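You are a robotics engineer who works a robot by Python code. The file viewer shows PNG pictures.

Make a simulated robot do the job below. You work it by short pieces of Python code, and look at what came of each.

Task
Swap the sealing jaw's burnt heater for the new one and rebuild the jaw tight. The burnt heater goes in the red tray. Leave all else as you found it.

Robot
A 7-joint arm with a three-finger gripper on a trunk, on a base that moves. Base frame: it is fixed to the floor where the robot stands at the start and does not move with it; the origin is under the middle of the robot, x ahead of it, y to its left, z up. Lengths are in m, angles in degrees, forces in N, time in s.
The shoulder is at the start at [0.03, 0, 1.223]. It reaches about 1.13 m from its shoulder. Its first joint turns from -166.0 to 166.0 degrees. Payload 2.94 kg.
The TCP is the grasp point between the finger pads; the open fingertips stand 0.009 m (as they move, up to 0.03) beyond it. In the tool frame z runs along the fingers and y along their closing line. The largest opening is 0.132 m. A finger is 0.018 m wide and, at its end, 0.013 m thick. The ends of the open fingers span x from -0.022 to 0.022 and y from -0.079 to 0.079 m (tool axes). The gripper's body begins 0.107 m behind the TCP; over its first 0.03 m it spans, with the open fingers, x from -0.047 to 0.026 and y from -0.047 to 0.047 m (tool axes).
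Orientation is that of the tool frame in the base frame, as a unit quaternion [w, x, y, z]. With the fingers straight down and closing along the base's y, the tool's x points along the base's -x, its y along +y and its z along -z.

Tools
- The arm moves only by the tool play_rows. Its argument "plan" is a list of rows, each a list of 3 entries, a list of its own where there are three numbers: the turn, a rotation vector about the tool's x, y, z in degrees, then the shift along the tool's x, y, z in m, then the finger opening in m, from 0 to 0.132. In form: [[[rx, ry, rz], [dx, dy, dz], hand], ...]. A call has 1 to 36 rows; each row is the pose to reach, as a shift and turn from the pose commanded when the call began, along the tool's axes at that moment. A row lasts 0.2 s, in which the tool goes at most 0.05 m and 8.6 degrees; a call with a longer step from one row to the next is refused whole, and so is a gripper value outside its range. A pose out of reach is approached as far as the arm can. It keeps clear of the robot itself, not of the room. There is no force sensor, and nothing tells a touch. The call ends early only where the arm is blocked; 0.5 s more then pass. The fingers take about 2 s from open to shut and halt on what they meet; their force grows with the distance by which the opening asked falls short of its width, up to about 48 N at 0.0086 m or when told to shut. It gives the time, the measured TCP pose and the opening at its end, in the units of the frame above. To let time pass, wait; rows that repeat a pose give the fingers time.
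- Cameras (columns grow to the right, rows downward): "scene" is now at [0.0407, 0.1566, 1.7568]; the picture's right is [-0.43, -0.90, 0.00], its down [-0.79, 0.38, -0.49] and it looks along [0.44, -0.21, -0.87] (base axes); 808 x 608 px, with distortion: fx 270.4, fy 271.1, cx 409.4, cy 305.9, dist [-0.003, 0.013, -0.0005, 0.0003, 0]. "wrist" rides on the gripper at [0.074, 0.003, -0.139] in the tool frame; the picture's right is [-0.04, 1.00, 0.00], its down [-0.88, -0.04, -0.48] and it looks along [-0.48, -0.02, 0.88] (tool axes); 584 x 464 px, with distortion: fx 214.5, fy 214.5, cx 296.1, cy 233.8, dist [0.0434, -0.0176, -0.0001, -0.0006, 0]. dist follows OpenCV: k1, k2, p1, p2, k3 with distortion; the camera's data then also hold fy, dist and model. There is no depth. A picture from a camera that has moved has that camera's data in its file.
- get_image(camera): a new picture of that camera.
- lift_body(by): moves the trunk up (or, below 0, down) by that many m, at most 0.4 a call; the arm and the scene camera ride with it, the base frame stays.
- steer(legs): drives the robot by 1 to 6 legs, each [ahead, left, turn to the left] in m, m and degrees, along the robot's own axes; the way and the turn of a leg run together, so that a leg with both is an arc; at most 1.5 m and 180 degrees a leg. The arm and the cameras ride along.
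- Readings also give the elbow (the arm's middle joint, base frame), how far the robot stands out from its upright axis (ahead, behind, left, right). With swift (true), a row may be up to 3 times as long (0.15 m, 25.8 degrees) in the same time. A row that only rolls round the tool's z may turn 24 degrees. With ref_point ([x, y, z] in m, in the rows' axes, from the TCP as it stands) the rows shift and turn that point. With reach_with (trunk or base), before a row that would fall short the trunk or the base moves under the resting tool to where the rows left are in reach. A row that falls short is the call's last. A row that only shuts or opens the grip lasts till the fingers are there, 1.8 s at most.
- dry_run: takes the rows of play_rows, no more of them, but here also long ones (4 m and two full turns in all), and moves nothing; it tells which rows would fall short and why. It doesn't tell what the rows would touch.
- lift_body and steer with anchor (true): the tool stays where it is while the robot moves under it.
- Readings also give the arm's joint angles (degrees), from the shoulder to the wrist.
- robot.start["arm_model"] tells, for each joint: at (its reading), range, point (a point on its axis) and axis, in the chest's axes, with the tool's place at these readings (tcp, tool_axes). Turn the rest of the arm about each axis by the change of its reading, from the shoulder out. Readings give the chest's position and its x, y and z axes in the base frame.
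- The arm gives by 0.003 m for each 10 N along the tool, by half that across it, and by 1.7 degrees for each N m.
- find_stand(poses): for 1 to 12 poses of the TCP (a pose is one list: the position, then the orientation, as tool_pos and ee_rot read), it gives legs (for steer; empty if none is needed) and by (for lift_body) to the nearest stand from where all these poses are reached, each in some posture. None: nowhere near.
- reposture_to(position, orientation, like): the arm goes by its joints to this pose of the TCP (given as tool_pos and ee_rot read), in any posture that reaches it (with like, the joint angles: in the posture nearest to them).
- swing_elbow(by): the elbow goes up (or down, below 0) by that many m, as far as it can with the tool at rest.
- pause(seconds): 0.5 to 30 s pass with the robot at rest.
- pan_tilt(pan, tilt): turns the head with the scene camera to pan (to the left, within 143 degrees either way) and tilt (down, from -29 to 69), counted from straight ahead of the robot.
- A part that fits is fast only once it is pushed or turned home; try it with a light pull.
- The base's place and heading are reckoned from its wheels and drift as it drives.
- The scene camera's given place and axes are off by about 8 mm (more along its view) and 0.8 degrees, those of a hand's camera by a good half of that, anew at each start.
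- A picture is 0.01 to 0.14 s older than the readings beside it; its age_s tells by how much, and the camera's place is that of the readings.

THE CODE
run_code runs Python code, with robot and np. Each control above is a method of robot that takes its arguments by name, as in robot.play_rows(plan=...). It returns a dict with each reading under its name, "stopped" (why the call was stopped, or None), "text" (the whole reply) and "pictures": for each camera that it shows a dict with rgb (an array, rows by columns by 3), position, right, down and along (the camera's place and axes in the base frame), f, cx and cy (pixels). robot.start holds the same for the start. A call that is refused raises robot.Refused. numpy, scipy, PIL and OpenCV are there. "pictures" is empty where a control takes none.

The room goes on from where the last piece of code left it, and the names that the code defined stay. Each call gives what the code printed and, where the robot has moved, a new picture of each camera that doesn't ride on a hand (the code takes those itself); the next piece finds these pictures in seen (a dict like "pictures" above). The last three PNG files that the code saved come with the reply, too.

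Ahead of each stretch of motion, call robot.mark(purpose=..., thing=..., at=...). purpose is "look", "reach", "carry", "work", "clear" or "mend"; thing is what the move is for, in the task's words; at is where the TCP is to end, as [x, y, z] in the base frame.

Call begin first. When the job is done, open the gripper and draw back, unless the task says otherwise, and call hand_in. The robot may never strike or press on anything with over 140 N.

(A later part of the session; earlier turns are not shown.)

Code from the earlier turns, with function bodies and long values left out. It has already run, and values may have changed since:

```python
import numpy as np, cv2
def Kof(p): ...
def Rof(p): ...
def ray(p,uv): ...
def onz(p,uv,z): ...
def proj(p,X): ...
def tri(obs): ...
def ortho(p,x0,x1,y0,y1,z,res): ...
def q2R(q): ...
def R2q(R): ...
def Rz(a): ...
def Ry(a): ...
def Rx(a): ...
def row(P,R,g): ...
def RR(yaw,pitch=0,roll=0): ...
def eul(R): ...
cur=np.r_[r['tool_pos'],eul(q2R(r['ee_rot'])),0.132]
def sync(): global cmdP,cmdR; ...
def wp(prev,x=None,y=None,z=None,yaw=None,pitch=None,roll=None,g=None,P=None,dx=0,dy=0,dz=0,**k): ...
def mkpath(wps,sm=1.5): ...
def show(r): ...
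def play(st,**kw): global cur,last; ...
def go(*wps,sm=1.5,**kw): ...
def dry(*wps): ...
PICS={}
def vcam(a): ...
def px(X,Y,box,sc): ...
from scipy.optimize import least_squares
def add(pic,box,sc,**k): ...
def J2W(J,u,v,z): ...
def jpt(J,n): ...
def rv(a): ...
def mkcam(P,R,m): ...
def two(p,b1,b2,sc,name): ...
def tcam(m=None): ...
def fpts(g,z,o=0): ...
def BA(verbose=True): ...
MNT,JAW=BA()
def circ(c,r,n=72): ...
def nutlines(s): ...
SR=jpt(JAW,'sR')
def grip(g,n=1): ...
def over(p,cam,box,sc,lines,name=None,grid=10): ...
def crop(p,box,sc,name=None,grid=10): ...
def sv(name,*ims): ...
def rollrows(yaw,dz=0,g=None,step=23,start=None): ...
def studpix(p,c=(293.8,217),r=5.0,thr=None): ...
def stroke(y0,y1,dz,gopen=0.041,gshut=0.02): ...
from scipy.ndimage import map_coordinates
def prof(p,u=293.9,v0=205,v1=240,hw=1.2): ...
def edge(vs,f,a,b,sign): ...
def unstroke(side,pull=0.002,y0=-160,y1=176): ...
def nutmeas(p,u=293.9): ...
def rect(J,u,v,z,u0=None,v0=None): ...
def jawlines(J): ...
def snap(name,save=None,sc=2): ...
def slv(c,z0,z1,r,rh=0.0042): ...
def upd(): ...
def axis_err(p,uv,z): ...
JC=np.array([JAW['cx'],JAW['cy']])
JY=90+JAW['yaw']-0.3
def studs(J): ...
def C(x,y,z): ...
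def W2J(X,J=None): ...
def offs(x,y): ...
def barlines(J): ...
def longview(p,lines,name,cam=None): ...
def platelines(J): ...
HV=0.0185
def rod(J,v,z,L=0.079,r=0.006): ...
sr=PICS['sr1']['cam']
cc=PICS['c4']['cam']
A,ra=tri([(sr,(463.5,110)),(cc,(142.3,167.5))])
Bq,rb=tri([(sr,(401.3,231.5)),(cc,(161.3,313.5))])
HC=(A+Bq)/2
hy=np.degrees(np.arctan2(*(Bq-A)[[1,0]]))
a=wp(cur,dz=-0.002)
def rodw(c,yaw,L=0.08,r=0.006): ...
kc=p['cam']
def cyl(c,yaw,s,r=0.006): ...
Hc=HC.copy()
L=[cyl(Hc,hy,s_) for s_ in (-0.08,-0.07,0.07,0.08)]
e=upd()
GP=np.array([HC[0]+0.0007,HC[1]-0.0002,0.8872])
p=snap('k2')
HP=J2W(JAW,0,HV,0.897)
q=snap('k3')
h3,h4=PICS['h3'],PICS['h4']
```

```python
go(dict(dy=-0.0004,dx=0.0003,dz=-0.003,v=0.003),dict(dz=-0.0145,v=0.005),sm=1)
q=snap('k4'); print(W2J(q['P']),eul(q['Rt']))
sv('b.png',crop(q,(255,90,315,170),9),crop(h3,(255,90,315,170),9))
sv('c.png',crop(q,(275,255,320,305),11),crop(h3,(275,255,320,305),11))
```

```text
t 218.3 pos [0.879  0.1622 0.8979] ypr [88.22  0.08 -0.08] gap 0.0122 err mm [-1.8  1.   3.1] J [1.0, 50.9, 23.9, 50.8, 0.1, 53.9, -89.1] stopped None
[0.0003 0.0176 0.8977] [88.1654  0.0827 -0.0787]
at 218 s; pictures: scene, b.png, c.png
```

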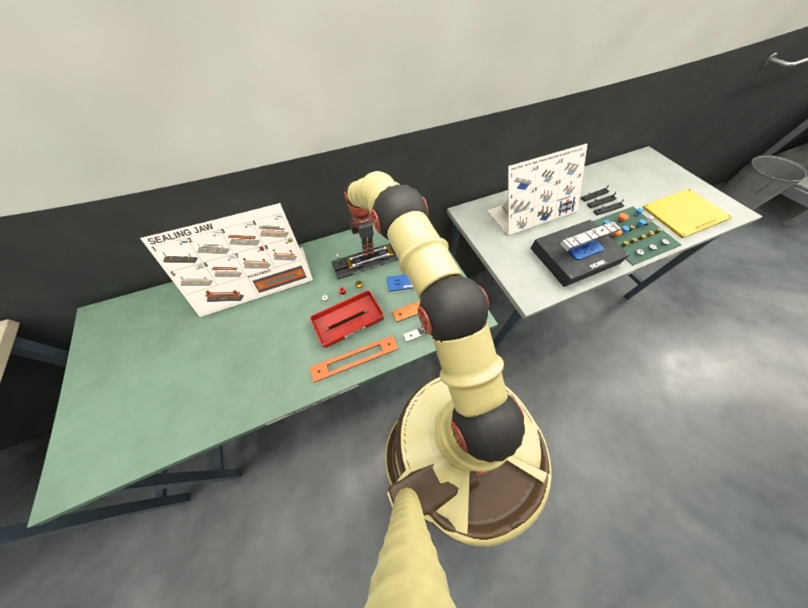

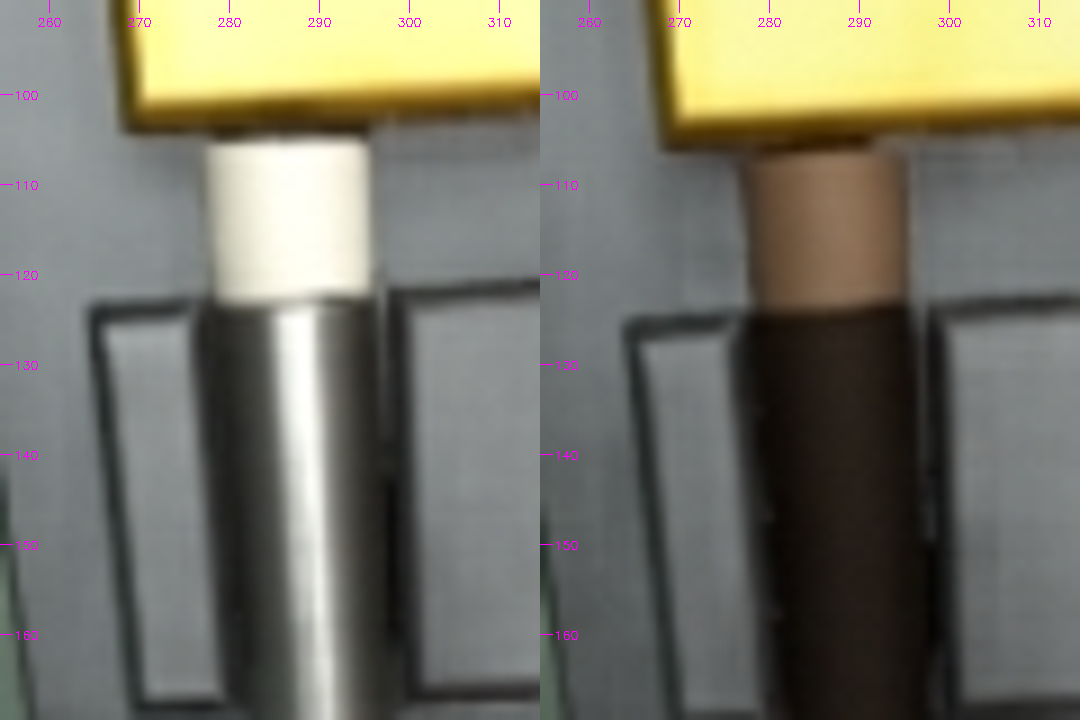

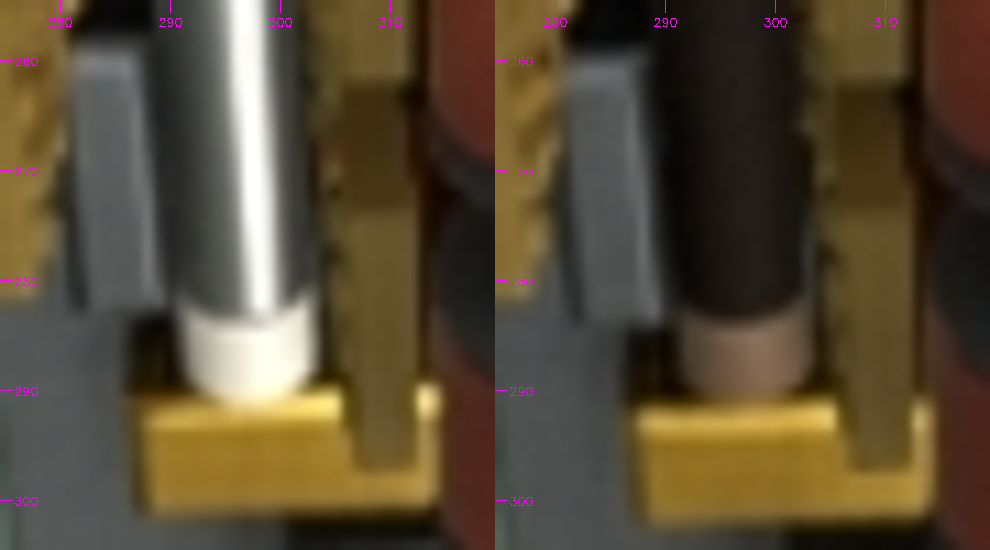

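```python
robot.mark(purpose='work',thing='new heater',at=list(HP))
go(dict(dz=-0.002,n=1),sm=1)
q=snap('k5'); print(W2J(q['P']),eul(q['Rt']))
a=wp(cur,dz=0.0025); play([a,wp(a,g=0.023)])
u=snap('k6')
robot.mark(purpose='clear',thing='new heater',at=[HP[0]-0.01,HP[1],0.95])
go(dict(dz=0.03,v=0.015),dict(P=C(JC[0]+0.008,JC[1],0.95),g=0.04,v=0.025))
w=snap('k7'); print(W2J(w['P']))
sv('a.png',crop(PICS['h1'],(240,70,350,290),5),crop(w,(240,70,350,290),5))
sv('c.png',crop(q,(275,255,320,305),11),crop(u,(275,255,320,305),11),crop(PICS['h2'],(275,255,320,305),11))
```

```text
t 218.8 pos [0.88   0.1635 0.8961] ypr [88.05  0.4   0.09] gap 0.0122 err mm [-0.8  2.3  3.3] J [1.1, 51.3, 23.7, 50.5, 0.5, 54.1, -89.5] stopped None
[0.0005 0.019  0.8965] [88.0545  0.4115  0.1183]
t 219.8 pos [0.8814 0.1627 0.897 ] ypr [88.06  0.   -0.16] gap 0.0235 err mm [0.6 1.5 1.7] J [1.1, 51.1, 23.8, 50.7, 0.2, 54.0, -89.3] stopped None
t 221.3 pos [0.8705 0.1627 0.9486] ypr [88.06 -0.08 -0.08] gap 0.0408 err mm [0.5 0.5 1.3] J [1.0, 45.5, 23.9, 54.1, 0.1, 56.1, -89.1] stopped None
[-0.      0.0091  0.9485]
at 221 s; pictures: scene, a.png, c.png
```

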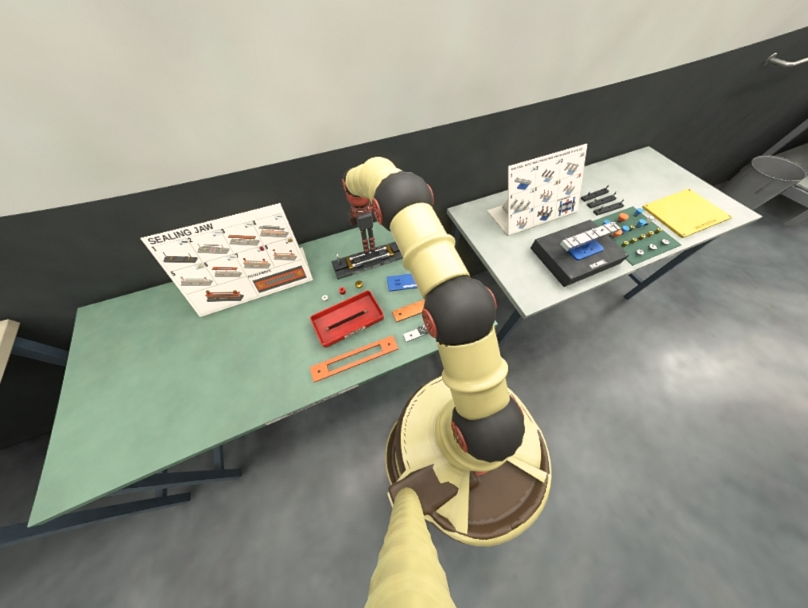

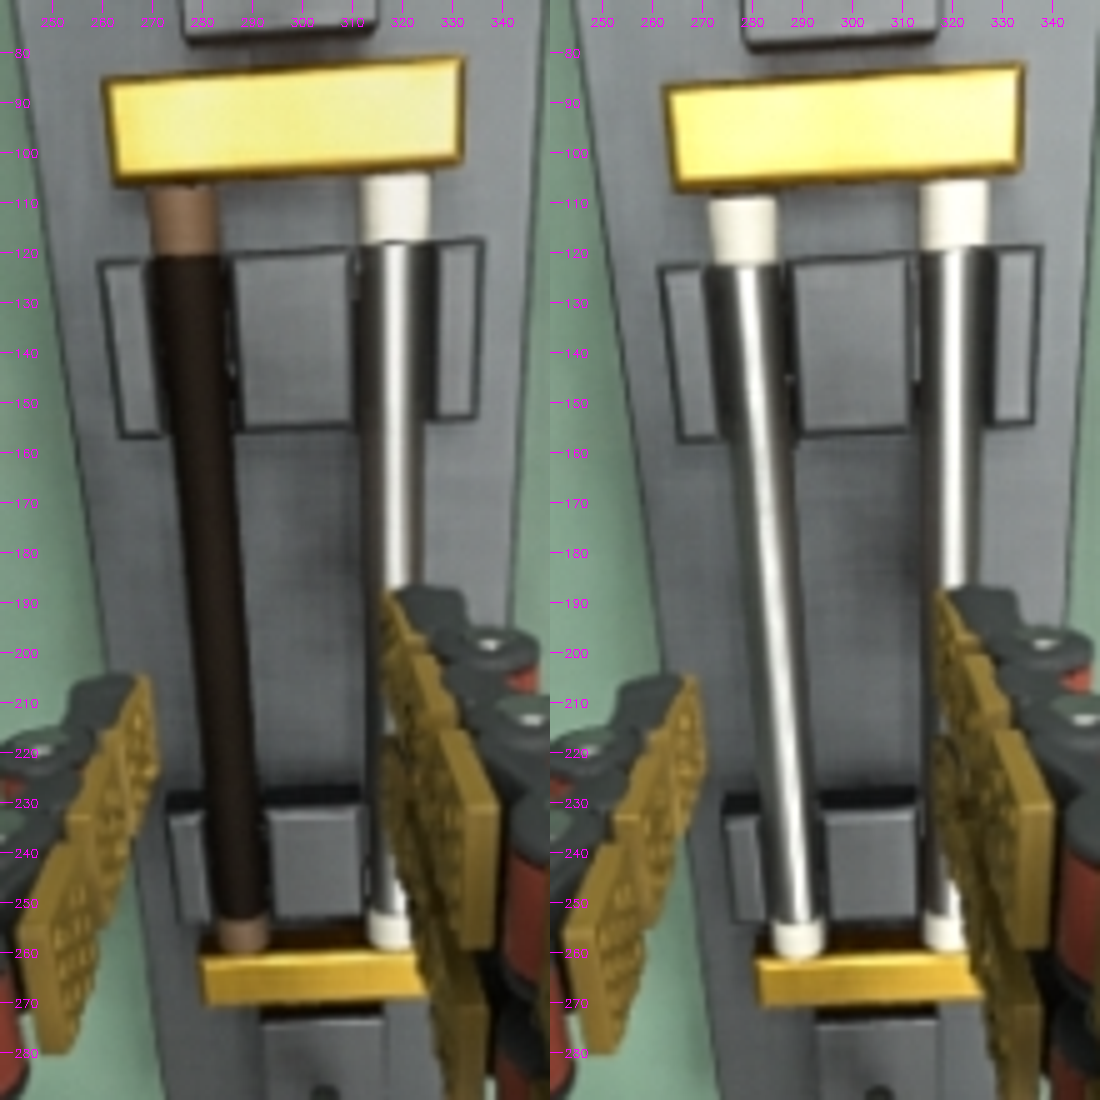

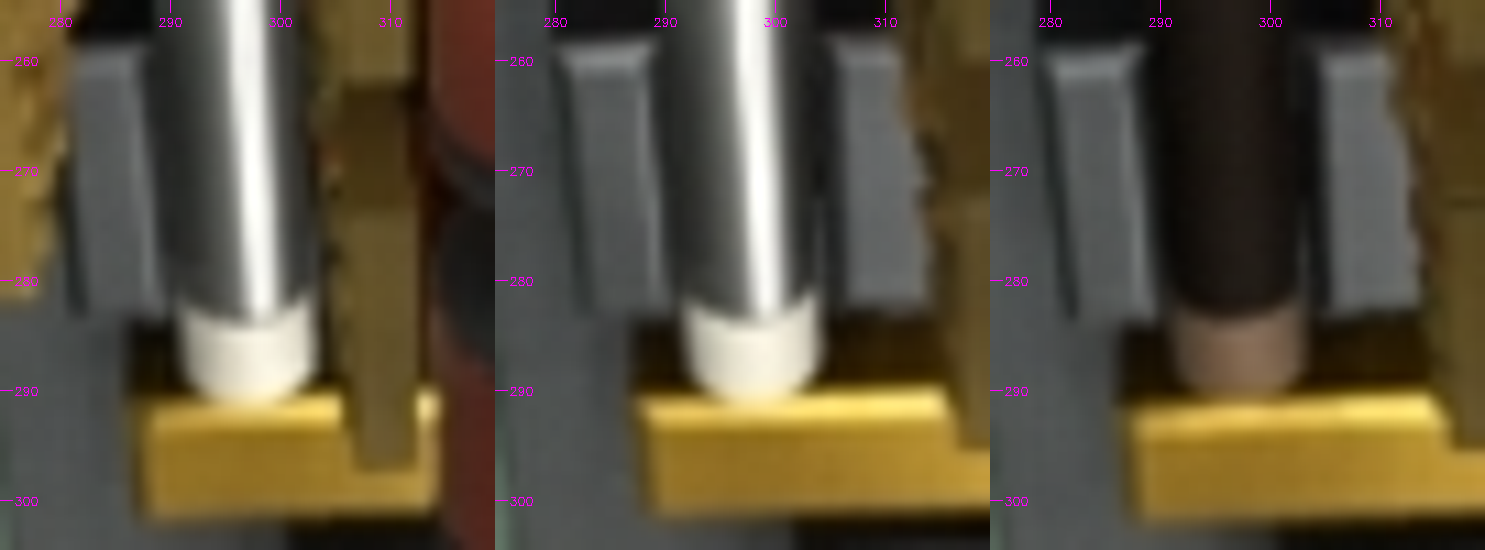

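```python
def chan(p,k):
    a=p['rgb'].astype(float)
    return {'green':a[...,1]-a[...,0],'lum':a.mean(2),'red':a[...,0]-a[...,2],'rg':a[...,0]-a[...,1],'b':a[...,2],'r':a[...,0]}[k]
def gmask(p):
    "pixels that the fingers and palm may cover"
    m=np.zeros((464,584),np.uint8); g=p['gap']/2; c=tcam()
    for sg,xs in ((-1,(-0.010,0.010)),(1,(-0.023,0.023))):
        P=[[x,sg*y,z] for x in xs for y,z in ((g-0.0005,0.0315),(g+0.015,0.0315),(g-0.0005,-0.03),(g+0.022,0.012),(g+0.03,-0.035),(0.06,-0.08),(max(g,0.025),-0.08))]
        cv2.fillConvexPoly(m,cv2.convexHull(proj(c,P).round().astype(np.int32)),1)
    m[339:]=1; return m
def find_edges(p,uv,nrm,key,sign,R=3.0,minc=4):
    I=chan(p,key); ts=np.arange(-R-1.5,R+1.51,0.25); out=[]; M=gmask(p)
    for q,n in zip(uv,nrm):
        if not(2<q[0]<581 and 2<q[1]<460) or M[int(round(q[1])),int(round(q[0]))]: out.append(None); continue
        t=np.array([-n[1],n[0]])
        f=np.mean([map_coordinates(I,[q[1]+ts*n[1]+d*t[1],q[0]+ts*n[0]+d*t[0]],order=1) for d in (-0.7,0,0.7)],0)
        d=np.gradient(np.convolve(np.pad(f,2,'edge'),np.ones(5)/5,'valid'),ts); d=d*sign if sign else abs(d)
        i=np.argmax(np.where(abs(ts)<=R,d,-1e9))
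        if d[i]<minc: out.append(None); continue
        mm=abs(ts-ts[i])<1.3; w=np.clip(d[mm]-0.4*d[i],0,None); out.append(q+n*(w*ts[mm]).sum()/w.sum())
    return out
def seg(a,b,n,out):
    a,b=np.array(a,float),np.array(b,float); P=a+np.linspace(0,1,n)[:,None]*(b-a); return P,np.tile(out,(n,1)).astype(float)
def ring(u,v,z,r,n=24,a0=0,a1=360):
    a=np.radians(np.linspace(a0,a1,n,endpoint=False)); o=np.c_[np.cos(a),np.sin(a),0*a]; return np.array([u,v,z])+r*o,o
def fitpose(p,camf,toW,groups,prior,iters=(4,2.5,1.5),occl=None):
    "groups: (points, outward dirs, channel, sign) in local u,v,z; toW(x,P) and camf(x) give the geometry"
    x=np.zeros(len(prior)); prior=np.array(prior,float)
    for R in iters:
        data=[]
        for P,O,key,sign in groups:
            c=camf(x); uv=proj(c,toW(x,P)); T=np.cross(O,[0,0,1.]); tv=proj(c,toW(x,P+1e-4*T))-uv; ov=proj(c,toW(x,P+1e-4*O))-uv
            n=np.c_[-tv[:,1],tv[:,0]]; n/=np.linalg.norm(n,axis=1)[:,None]; n*=np.sign((n*ov).sum(1))[:,None]
            E=find_edges(p,uv,n,key,sign,R)
            k=[i for i,e in enumerate(E) if e is not None and (occl is None or not occl[int(round(uv[i,1])),int(round(uv[i,0]))])]
            if k: data.append((P[k],np.array([E[i] for i in k]),n[k]))
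        def res(x):
            c=camf(x); return np.concatenate([x/prior]+[((proj(c,toW(x,P))-E)*n).sum(1)/0.5 for P,E,n in data])
        x=least_squares(res,x,loss='cauchy',f_scale=1.0).x if False else least_squares(lambda x:(lambda r:np.r_[r[:len(x)],np.sign(r[len(x):])*np.sqrt(np.log1p(r[len(x):]**2))])(res(x)),x).x
    c=camf(x); st=[(len(P),round(float(np.median(((proj(c,toW(x,P))-E)*n).sum(1))),2)) for P,E,n in data]
    return x,st
def Jw(P): return np.array([JAW['cx'],JAW['cy'],0])+np.asarray(P)[:,[1,0,2]]@Rz(JAW['yaw']).T
PARTS={'plate':dict(hu=0.1496,hv=0.0240,th=0.0071,tz=0.0228,key='rg'),'guard':dict(hu=0.1499,hv=0.0269,th=0.0074,tz=0.0232,key='rg'),'bar':dict(hu=0.1495,hv=0.015,th=0.008,tz=0.0325,key='lum')}
SU=JAW['su']
def part_tool(x,P,d):
    "local u,v,z (z=0 at the top face) to the tool frame"
    P=np.asarray(P,float); Q=np.c_[-P[:,0],-P[:,1],-P[:,2]]@rv(x[3:6]).T
    return Q+np.array([0,0,d['tz']])+x[:3]*1e-3
def fit_part(p,name,x0=(0,0,0),rh=0.0049):
    d=PARTS[name]; hu,hv=d['hu'],d['hv']; k=d['key']; x0=np.r_[x0,0,0,0]
    if name!='bar':
        G=[(*seg((-0.128,hv,0),(-0.01,hv,0),25,(0,1,0)),k,-1),(*seg((-0.128,-hv,0),(-0.025,-hv,0),25,(0,-1,0)),k,-1),
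           (*seg((0.07,hv,0),(0.145,hv,0),12,(0,1,0)),k,-1),(*seg((0.07,-hv,0),(0.145,-hv,0),12,(0,-1,0)),k,-1),
           (*seg((hu,-hv+.004,0),(hu,hv-.004,0),12,(1,0,0)),k,-1),(*ring(-SU,0,0,rh,32),'r',1),(*ring(SU,0,0,rh,12),'r',1)]
    else:
        G=[(*seg((-0.128,hv,0),(-0.10,hv,0),14,(0,1,0)),k,-1),(*seg((-0.128,-hv,0),(-0.10,-hv,0),14,(0,-1,0)),k,-1),
           (*seg((0.125,hv,0),(0.145,hv,0),8,(0,1,0)),'green',1),(*seg((0.125,-hv,0),(0.145,-hv,0),8,(0,-1,0)),'green',1),
           (*seg((hu,-hv+.003,0),(hu,hv-.003,0),10,(1,0,0)),'green',1),(*ring(-SU,0,0,rh,32),'b',1),(*ring(SU,0,0,rh,12),'lum',1)]
    tc=tcam(); x,st=fitpose(p,lambda x:tc,lambda x,P:part_tool(x+x0,P,d),G,[3,1,1.0,0.4,0.3,0.5])
    return x+x0,st
def part_mask(p,name,x):
    d=PARTS[name]; m=np.zeros((464,584),np.uint8)
    P=[[u,v*(d['hv']+0.002),z] for u in np.linspace(-0.135,d['hu']+0.003,8) for v in (-1,1) for z in (0,-d['th'])]
    if name=='bar': P+=[[u,v*0.014,0.02] for u in (-0.095,0.095) for v in (-1,1)]
    cv2.fillConvexPoly(m,cv2.convexHull(proj(tcam(),part_tool(x,P,d)).round().astype(np.int32)),1); return m
def fit_jaw(p,occl=None):
    bu,bv,bz=JAW['bu'],JAW['bv']+0.0003,JAW['bz']
    G=[(*seg((-0.15,bv,bz),(0.15,bv,bz),60,(0,1,0)),'lum',1),(*seg((-0.15,-bv,bz),(0.15,-bv,bz),60,(0,-1,0)),'lum',1),
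       (*seg((-bu,-bv+.003,bz),(-bu,bv-.003,bz),40,(-1,0,0)),'lum',1),(*seg((bu,-bv+.003,bz),(bu,bv-.003,bz),30,(1,0,0)),'lum',1)]
    camf=lambda x: mkcam(p['P']+x[:3]*1e-3,rv(x[3:])@p['Rt'],MNT)
    x,st=fitpose(p,camf,lambda x,P:Jw(P),G,[0.7,0.7,0.6,0.08,0.08,0.1],iters=(2.5,1.5),occl=occl)
    return p['P']+x[:3]*1e-3,rv(x[3:])@p['Rt'],x,st
def holes_vs_studs(p,name,x0=(0,0,0),xp=None,verbose=True):
    d=PARTS[name]
    if xp is None:
        xp,st=fit_part(p,name,x0)
        if verbose: print(' part',xp.round(2),st)
    P,R,x,st=fit_jaw(p,part_mask(p,name,xp))
    if verbose: print(' jaw',x.round(2),st)
    out=[]
    for Pp,Rr in ((p['P'],p['Rt']),(P,R)):
        H=part_tool(xp,[[-SU,0,-d['th']],[SU,0,-d['th']]],d)@Rr.T+Pp
        out.append(np.array([W2J(H[0])-[-SU,0,0],W2J(H[1])-[SU,0,0]]))
    if verbose: print(' by readings R',(out[0][0]*1e3).round(1),'L',(out[0][1]*1e3).round(1),'| by picture R',(out[1][0]*1e3).round(1),'L',(out[1][1]*1e3).round(1))
    return xp,out[1]
for ref,air,nm,x0 in [('c2','c3','plate',(-4,0,0)),('b2','b3','bar',(0,0,0)),('g2','g3','guard',(-4,0,0))]:
    print(air); xp,_=holes_vs_studs(PICS[air],nm,x0)
    print(ref); holes_vs_studs(PICS[ref],nm,xp=xp)
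```

```text
c3
 part [-5.68  0.07  0.07 -0.03  0.08  0.05] [(23, 0.07), (23, 0.17), (12, 0.08), (12, 0.03), (11, -0.15), (32, -0.12), (12, 0.55)]
 jaw [ 0.68  0.57 -0.49  0.01 -0.03 -0.01] [(30, -0.02), (3, -0.12), (3, -0.3)]
 by readings R [  1.1   1.9 963.7] L [  1.1   2.7 963.1] | by picture R [  1.7   2.6 963.2] L [  1.7   3.4 962.6]
c2
 jaw [ 0.08  1.14 -0.29  0.09 -0.   -0.  ] [(43, -0.01), (26, -0.11), (9, 0.13)]
 by readings R [  0.3   0.2 880.1] L [  0.3   0.2 879.3] | by picture R [  1.5   0.2 879.6] L [  1.5   0.3 879.2]
b3
 part [ 0.52 -0.03  1.04 -0.01 -0.07  0.04] [(14, 0.14), (14, 0.18), (8, 0.02), (1, -0.0), (32, -0.14), (12, 0.71)]
 jaw [-0.42  0.15 -2.08  0.08  0.   -0.  ] [(36, -0.34), (32, -0.29), (13, -0.03), (4, 0.84)]
 by readings R [ -0.2  -0.6 963.4] L [ -0.2  -0.6 965. ] | by picture R [  0.   -1.  961.1] L [ -0.   -1.1 963.1]
b2
 jaw [ 0.2   0.94 -1.26  0.08 -0.    0.01] [(38, -0.07), (26, -0.13), (10, 0.11)]
 by readings R [ -0.4  -0.  885.9] L [ -0.4  -0.  887.4] | by picture R [  0.6   0.1 884.5] L [  0.6   0.1 886.3]
g3
 part [-5.67  0.01 -0.57  0.11  0.24 -0.06] [(22, -0.03), (23, -0.07), (12, -0.05), (12, -0.13), (12, -0.01), (32, 0.19), (12, 0.59)]
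 jaw [ 1.1  -0.03 -0.12  0.   -0.03  0.01] [(37, -0.01)]
 by readings R [  2.3   0.1 965.4] L [  2.3   0.6 964.5] | by picture R [  2.3   1.3 965.3] L [  2.3   1.7 964.4]
g2
 jaw [ 0.8   0.61 -1.46  0.07 -0.01 -0.01] [(50, -0.05), (33, -0.14), (3, 0.23)]
 by readings R [  0.3  -0.6 909. ] L [  0.3  -0.2 908.1] | by picture R [  0.9   0.1 907.4] L [  0.9   0.6 906.8]
at 221 s; pictures: none, as the robot has not moved
```

```python
c5=PICS['c5']['cmd']
robot.mark(purpose='reach',thing='copper plate',at=list(PICS['c5']['P']))
go(dict(P=C(0.83,0.145,0.965),g=0.045,v=0.035),dict(P=[c5[0]+0.02,c5[1]+0.01,0.945],g=0.062,yaw=c5[3]),dict(P=[c5[0],c5[1],0.90],v=0.03),dict(P=[c5[0],c5[1],c5[2]+0.0012],v=0.01))
p0=snap('d1'); print(p0['P'])
xp,st=fit_part(p0,'plate',(-5,0,1)); print(xp,st)
grip(0.036)
p=snap('d2'); print(p['P'],eul(p['Rt']))
xp,st=fit_part(p,'plate',xp[:3]); print(xp,st)
sv('a.png',crop(p0,(200,0,390,350),3,grid=20),crop(p,(200,0,390,350),3,grid=20))
```

```text
t 224.7 pos [0.565  0.0266 0.8801] ypr [88.06 -0.16 -0.  ] gap 0.0618 err mm [-1.   0.4  2.4] J [18.2, 13.4, 46.9, 95.8, -0.1, 23.7, -106.2] stopped None
[0.5645 0.0264 0.88  ]
[-4.2022 -0.5063  0.4998 -0.0217  0.1447  0.0707] [(25, 0.07), (25, 0.02), (12, 0.18), (12, 0.17), (12, -0.11), (32, 0.09), (12, 0.55)]
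t 225.9 pos [0.5652 0.0269 0.8806] ypr [88.06 -0.16 -0.  ] gap 0.0474 err mm [-0.8  0.7  2.9] J [18.2, 13.4, 46.8, 95.8, 0.0, 23.7, -106.2] stopped None
[0.5647 0.0267 0.8805] [88.0708 -0.073   0.0387]
[-3.5996  0.0231  0.9279  0.0014  0.0956  0.0492] [(23, 0.02), (24, 0.21), (12, 0.07), (12, 0.03), (12, -0.05), (32, 0.0), (12, 0.4)]
at 226 s; pictures: scene, a.png
```

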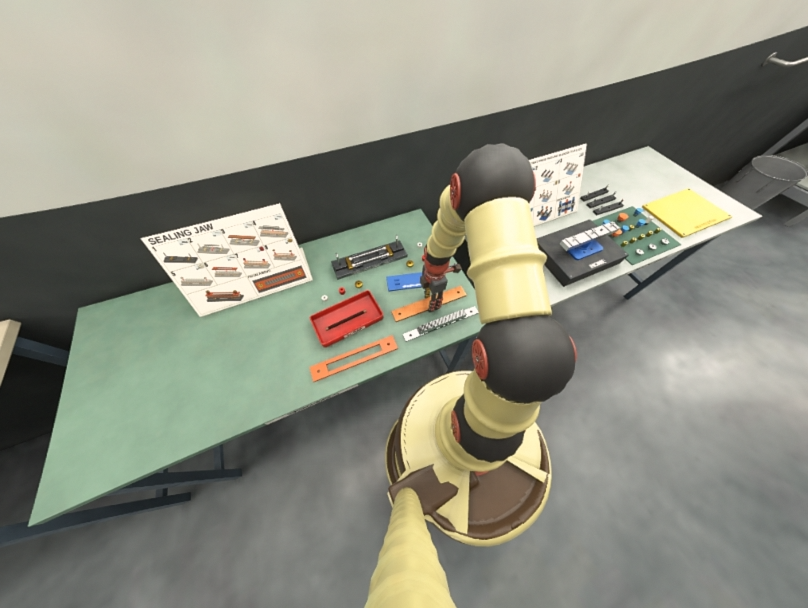

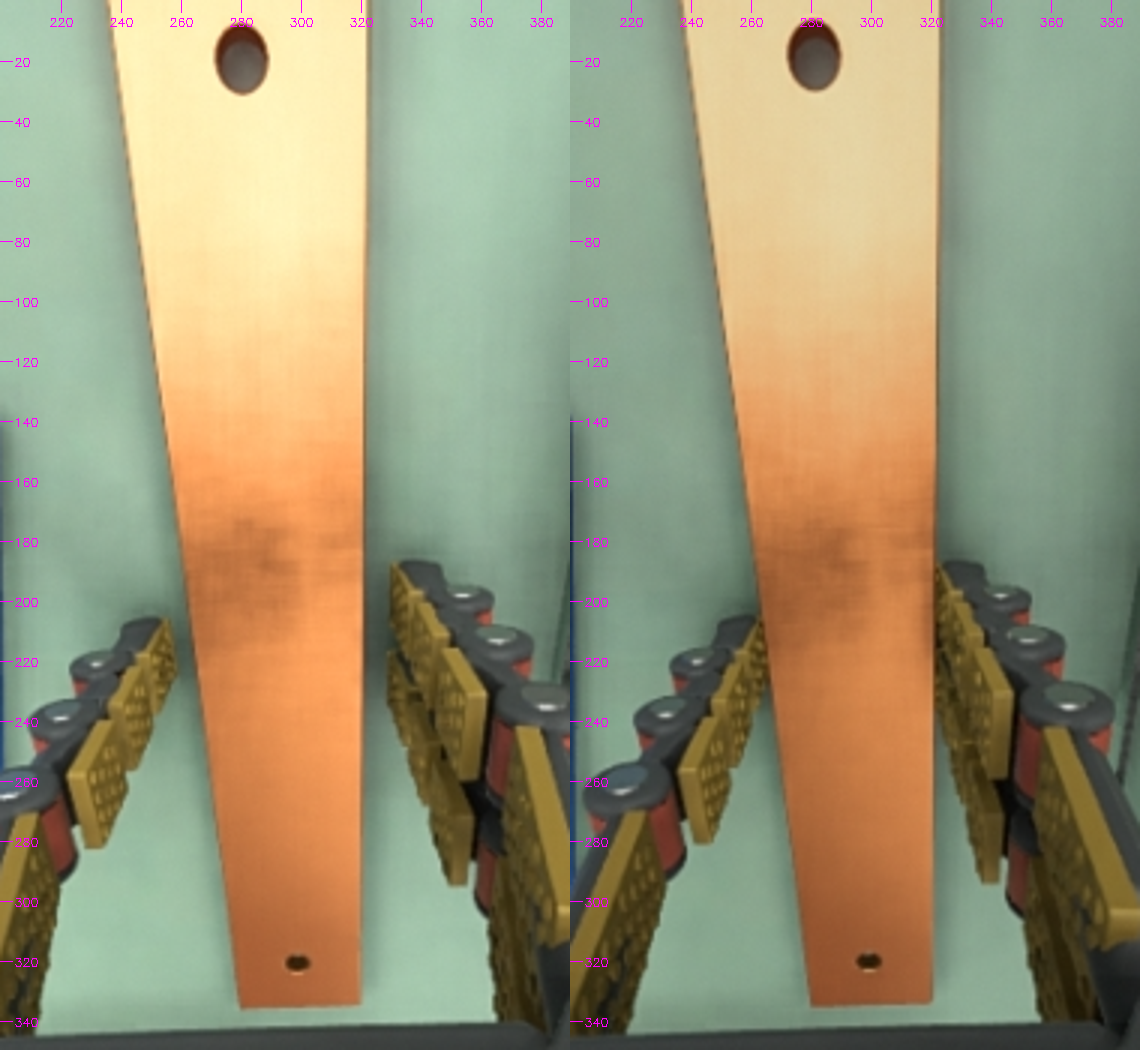

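```python
def hover_target(xp,name,gapz=0.005):
    d=PARTS[name]; yaw=90+JAW['yaw']+xp[5]
    R=RR(yaw); c=R@part_tool(xp,[[0,0,-d['th']]],d)[0]
    return np.r_[JC,JAW['sz']+gapz]-c,yaw
def holeview(p,name,xp,f):
    d=PARTS[name]; P,R,x,st=fit_jaw(p,part_mask(p,name,xp)); 
    toW=lambda Q: part_tool(xp,Q,d)@p['Rt'].T+p['P']
    L=[toW(ring(-SU,0,0,0.0049,48)[0][list(range(48))+[0]]),toW(ring(-SU,0,-d['th'],0.0049,48)[0][list(range(48))+[0]]),circ(SR,0.003)]
    sv(f,crop(p,(262,0,302,45),16),over(p,p['cam'],(262,0,302,45),16,L))
T,yw=hover_target(xp,'plate'); print(T,yw)
robot.mark(purpose='carry',thing='copper plate',at=[T[0],T[1],0.911])
go(dict(dz=0.025,v=0.012),dict(P=C(0.60,0.045,0.965)),dict(P=C(T[0]-0.05,T[1]-0.012,1.003),yaw=yw-0.2),dict(P=C(T[0],T[1],1.0),v=0.025),dict(P=C(T[0],T[1],T[2]+0.001),v=0.008))
p=snap('d3'); print(p['P'],eul(p['Rt']))
xp,H=holes_vs_studs(p,'plate',xp[:3])
holeview(p,'plate',xp,'a.png'); longview(p,[rect(JAW,JAW['bu'],JAW['bv'],JAW['bz'])],'b.png')
```

```text
[0.861  0.1594 0.9854] 88.23804847204272
t 230.0 pos [0.8602 0.1592 0.9862] ypr [88.06  0.16  0.  ] gap 0.0474 err mm [-1.8  0.6  2.5] J [1.4, 41.2, 23.6, 57.2, 0.3, 57.5, -89.6] stopped None
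[0.8601 0.1591 0.9862] [88.0556  0.1793 -0.0032]
 part [-3.86  0.07  0.91  0.01  0.16  0.07] [(23, 0.02), (23, 0.23), (12, 0.1), (12, 0.02), (12, -0.1), (32, -0.22), (12, 0.59)]
 jaw [ 1.11  0.9  -0.44  0.03 -0.04  0.03] [(30, -0.0), (2, -0.21), (2, -0.1)]
 by readings R [ -0.   -1.3 955.4] L [ -0.   -0.4 955.5] | by picture R [  0.9  -0.1 954.9] L [  0.9   0.6 955.1]
at 230 s; pictures: scene, a.png, b.png
```

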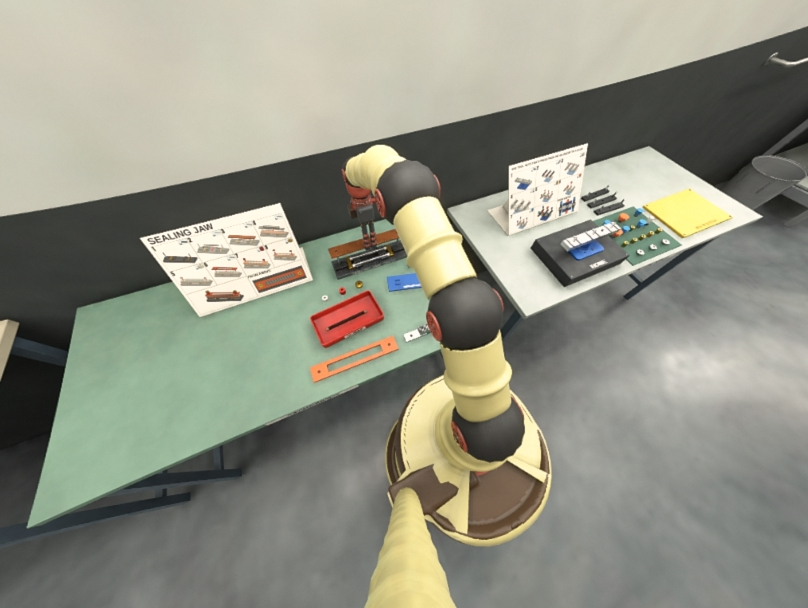

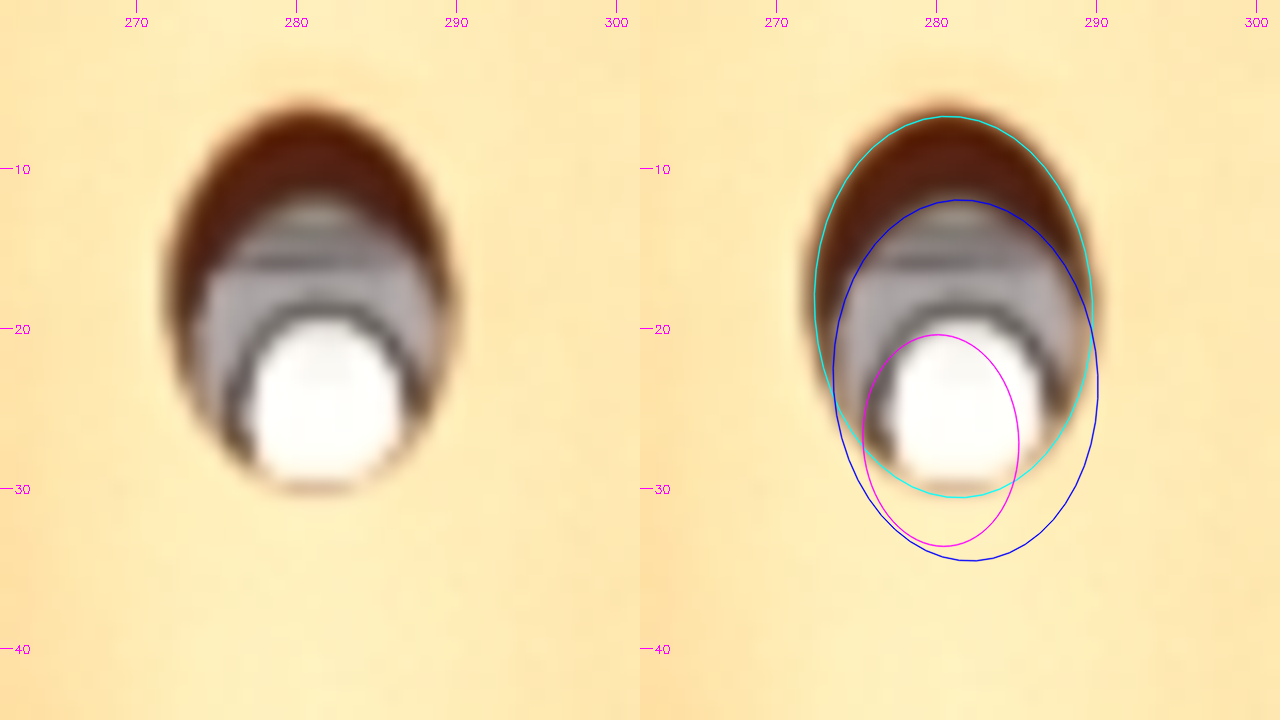

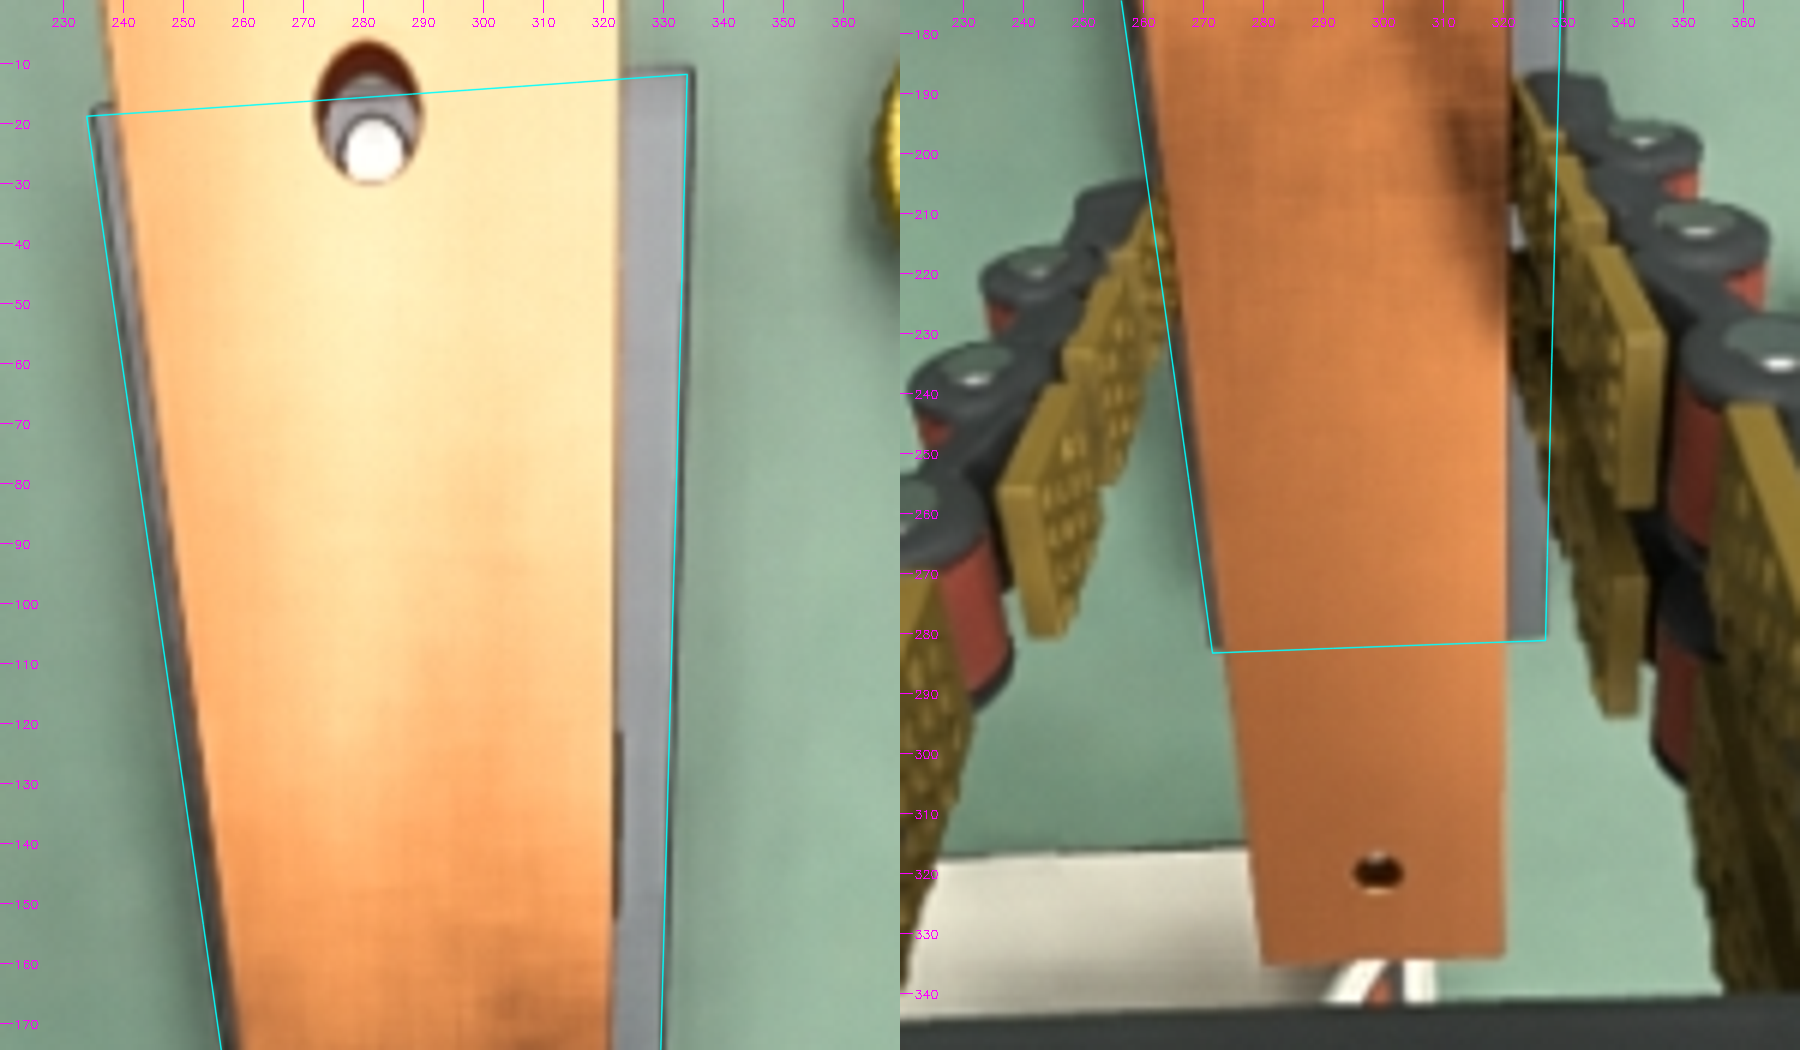

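```python
go(dict(dy=-0.0004,dx=-0.0001,dz=-0.002,yaw=cur[3]+0.15,v=0.003),dict(dz=-0.011,v=0.004),sm=1)
p=snap('d4'); print(p['P'],eul(p['Rt']))
xp2,H=holes_vs_studs(p,'plate',xp[:3])
sv('a.png',crop(p,(255,0,305,50),12),crop(p,(275,295,325,345),12))
```

```text
t 231.4 pos [0.8598 0.1587 0.9726] ypr [88.06  0.08  0.08] gap 0.0474 err mm [-2.1  0.5  1.9] J [1.4, 41.9, 24.0, 57.1, 0.2, 56.6, -89.6] stopped None
[0.8597 0.1584 0.973 ] [88.1319  0.1888  0.0569]
 part [-3.5   0.03  1.26 -0.1   0.12  0.05] [(23, 0.03), (24, 0.14), (12, 0.09), (12, 0.01), (12, -0.14), (32, -0.01), (12, 0.22)]
 jaw [ 0.67  0.41 -1.16  0.04 -0.01  0.03] [(49, -0.07), (31, -0.11), (4, 0.02), (2, 1.02)]
 by readings R [ -1.1  -1.5 941.7] L [ -1.1  -1.  942. ] | by picture R [ -0.6  -0.7 940.4] L [ -0.6  -0.4 940.9]
at 231 s; pictures: scene, a.png
```

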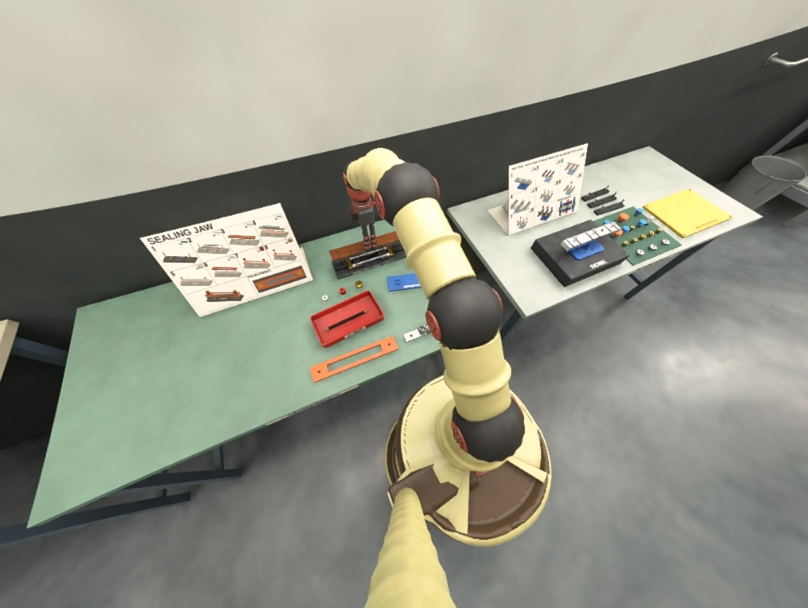

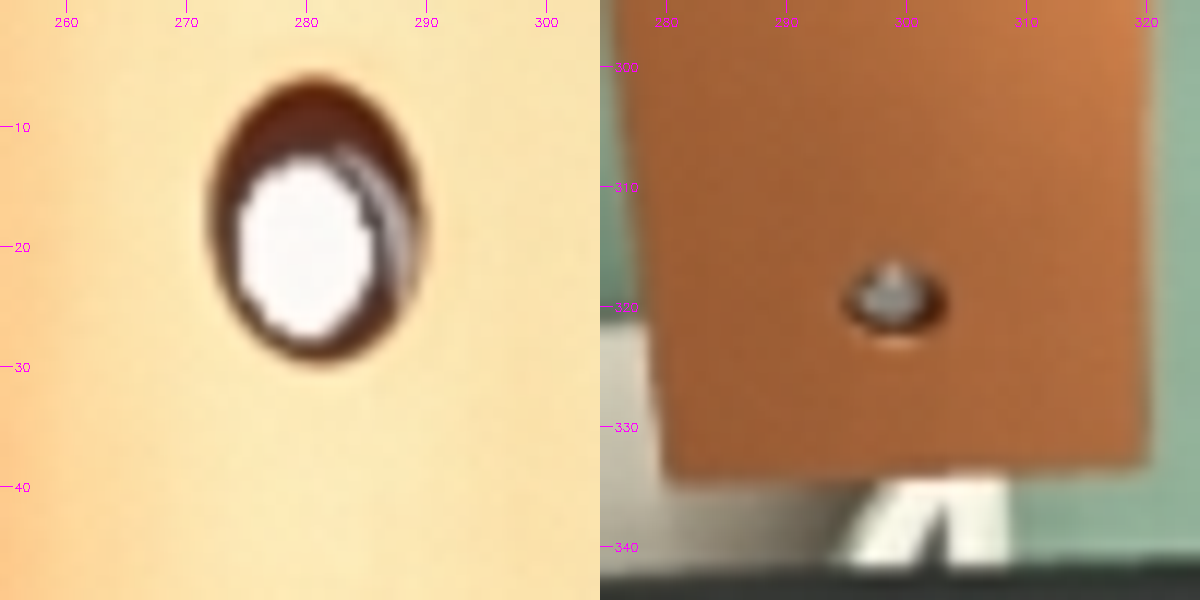

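```python
go(dict(dx=0.0004,dy=0.0006,z=0.925,v=0.012),dict(z=0.9112-0.0022-0.0012,v=0.006))
p=snap('d5'); print(p['P'],eul(p['Rt']))
xp2,H=holes_vs_studs(p,'plate',xp[:3])
sv('a.png',crop(p,(200,0,390,350),3,grid=20),crop(PICS['c2'],(200,0,390,350),3,grid=20))
```

```text
t 233.5 pos [0.8608 0.1598 0.9108] ypr [88.22  0.08  0.08] gap 0.0474 err mm [-1.5  1.   3. ] J [1.2, 45.8, 27.2, 53.9, 0.2, 52.7, -89.5] stopped None
[0.8603 0.1601 0.9112] [88.1727  0.0606  0.0787]
 part [-3.54  0.07  1.02 -0.05  0.21  0.06] [(23, 0.05), (24, -0.03), (12, -0.04), (12, -0.05), (10, -0.01), (27, -0.1), (11, -0.12)]
 jaw [ 1.28  0.85 -0.85  0.08 -0.02  0.03] [(43, -0.04), (24, -0.14), (9, 0.08)]
 by readings R [  0.6  -1.  880.6] L [  0.6  -0.6 880. ] | by picture R [  1.5   0.4 879.6] L [  1.5   0.6 879.3]
at 234 s; pictures: scene, a.png
```

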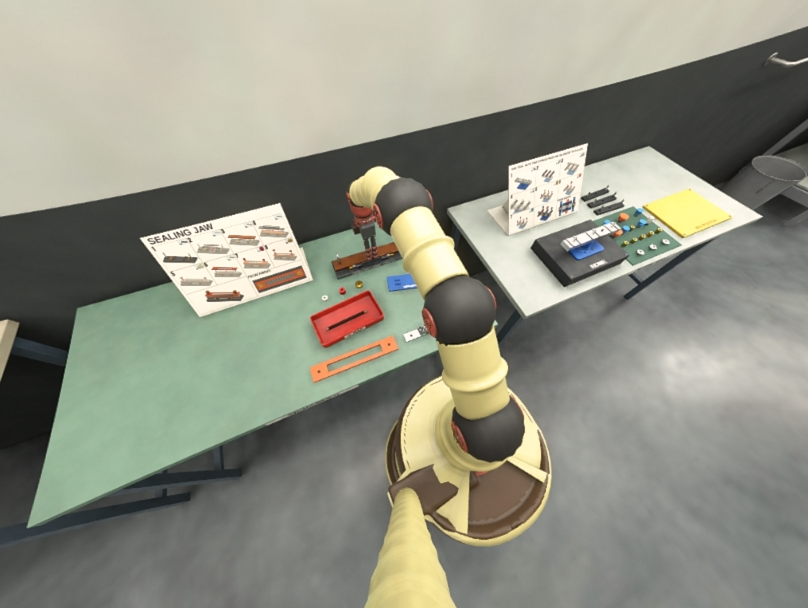

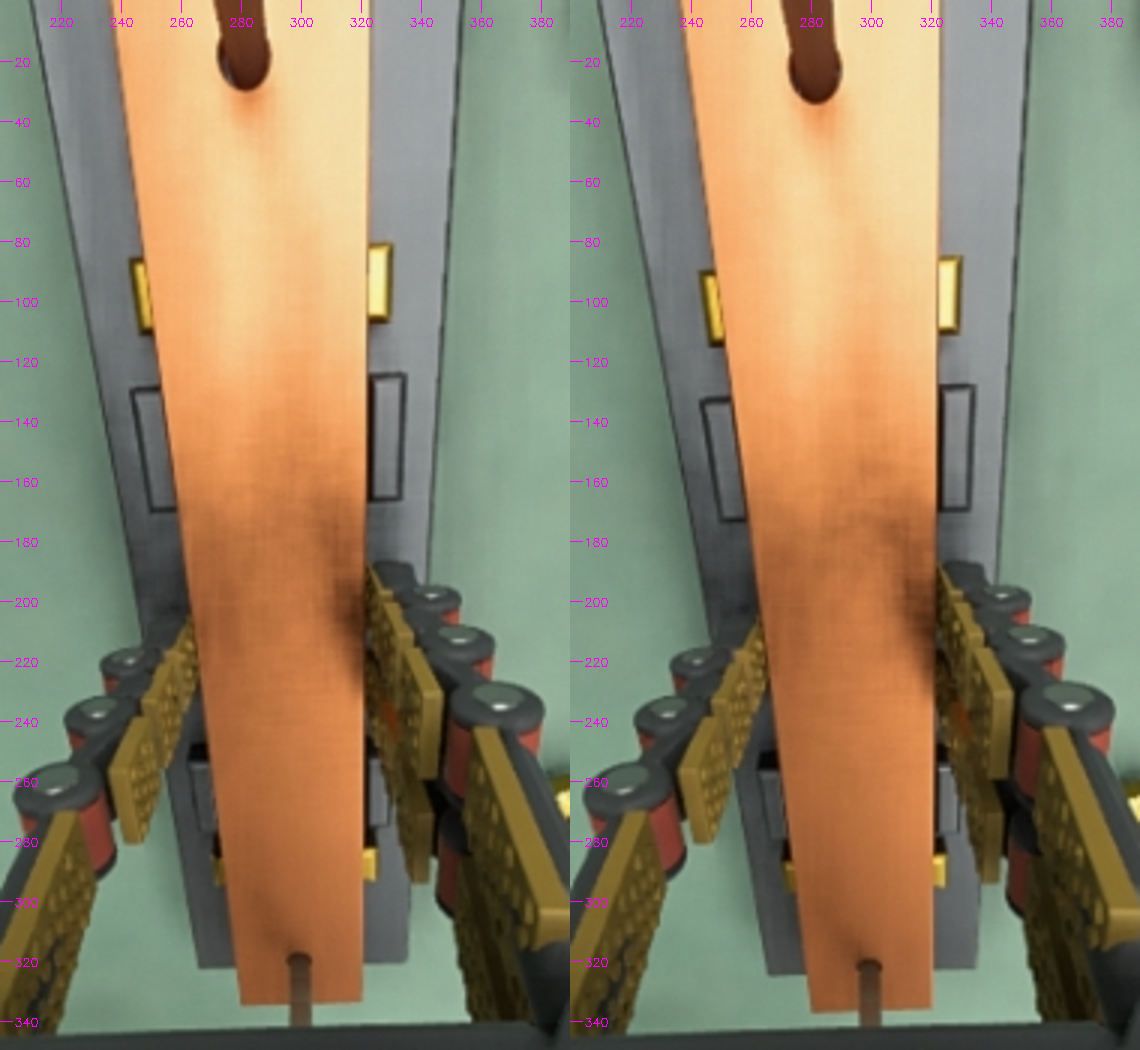

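```python
grip(0.061)
q=snap('d6'); holes_vs_studs(q,'plate',xp[:3])
b5=PICS['b5']['cmd']
robot.mark(purpose='reach',thing='ribbed sealing bar',at=list(PICS['b5']['P']))
go(dict(dz=0.03,v=0.02),dict(P=C(0.82,0.15,0.97),g=0.055,v=0.035),dict(P=[b5[0]+0.02,b5[1]+0.008,0.96],g=0.04,yaw=b5[3]),dict(P=[b5[0],b5[1],0.915],v=0.03),dict(P=[b5[0],b5[1]-0.001,b5[2]+0.0005],v=0.012))
p0=snap('e1'); print(p0['P'])
xp,st=fit_part(p0,'bar',(0,0,1)); print(xp,st)
grip(0.012)
p=snap('e2'); print(p['P'],eul(p['Rt']))
xp,st=fit_part(p,'bar',xp[:3]); print(xp,st)
sv('a.png',crop(p0,(200,0,390,350),3,grid=20),crop(p,(200,0,390,350),3,grid=20))
```

```text
t 234.5 pos [0.8622 0.1602 0.9108] ypr [88.22  0.08  0.08] gap 0.0611 err mm [-0.1  1.4  3. ] J [1.3, 46.3, 27.0, 53.6, 0.1, 52.9, -89.5] stopped None
 part [-3.47  0.28  0.27 -0.03  0.21  0.1 ] [(25, 0.04), (25, -0.04), (12, -0.01), (12, 0.0), (10, -0.04), (27, -0.14), (11, -0.22)]
 jaw [-0.09  1.04 -1.47  0.08 -0.    0.05] [(47, -0.07), (35, -0.13), (9, 0.1)]
 by readings R [  0.2   0.5 881.4] L [  0.2   1.  881. ] | by picture R [  1.3   0.5 879.7] L [  1.3   0.8 879.7]
t 238.2 pos [0.4678 0.028  0.8889] ypr [88.06  0.32  0.01] gap 0.04 err mm [-1.2 -0.2  2. ] J [22.8, 1.8, 52.9, 107.1, 1.3, 18.1, -112.2] stopped None
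[0.4675 0.0278 0.8885]
[-1.2438 -1.9161  1.0074 -0.0259 -0.1178  0.0592] [(14, 0.05), (14, 0.07), (8, -0.01), (8, 0.06), (10, -0.02), (32, -0.01), (12, 0.51)]
t 239.6 pos [0.4681 0.0278 0.8887] ypr [88.06  0.24 -0.08] gap 0.0241 err mm [-0.9 -0.4  1.8] J [22.8, 1.8, 52.9, 107.1, 1.2, 18.0, -112.1] stopped None
[0.4675 0.0273 0.8887] [88.1041  0.2843 -0.086 ]
[-1.6832 -0.0202  0.4368 -0.0656 -0.1765  0.007 ] [(14, 0.04), (14, -0.0), (8, 0.01), (8, -0.03), (10, -0.11), (32, -0.01), (12, 0.36)]
at 240 s; pictures: scene, a.png
```

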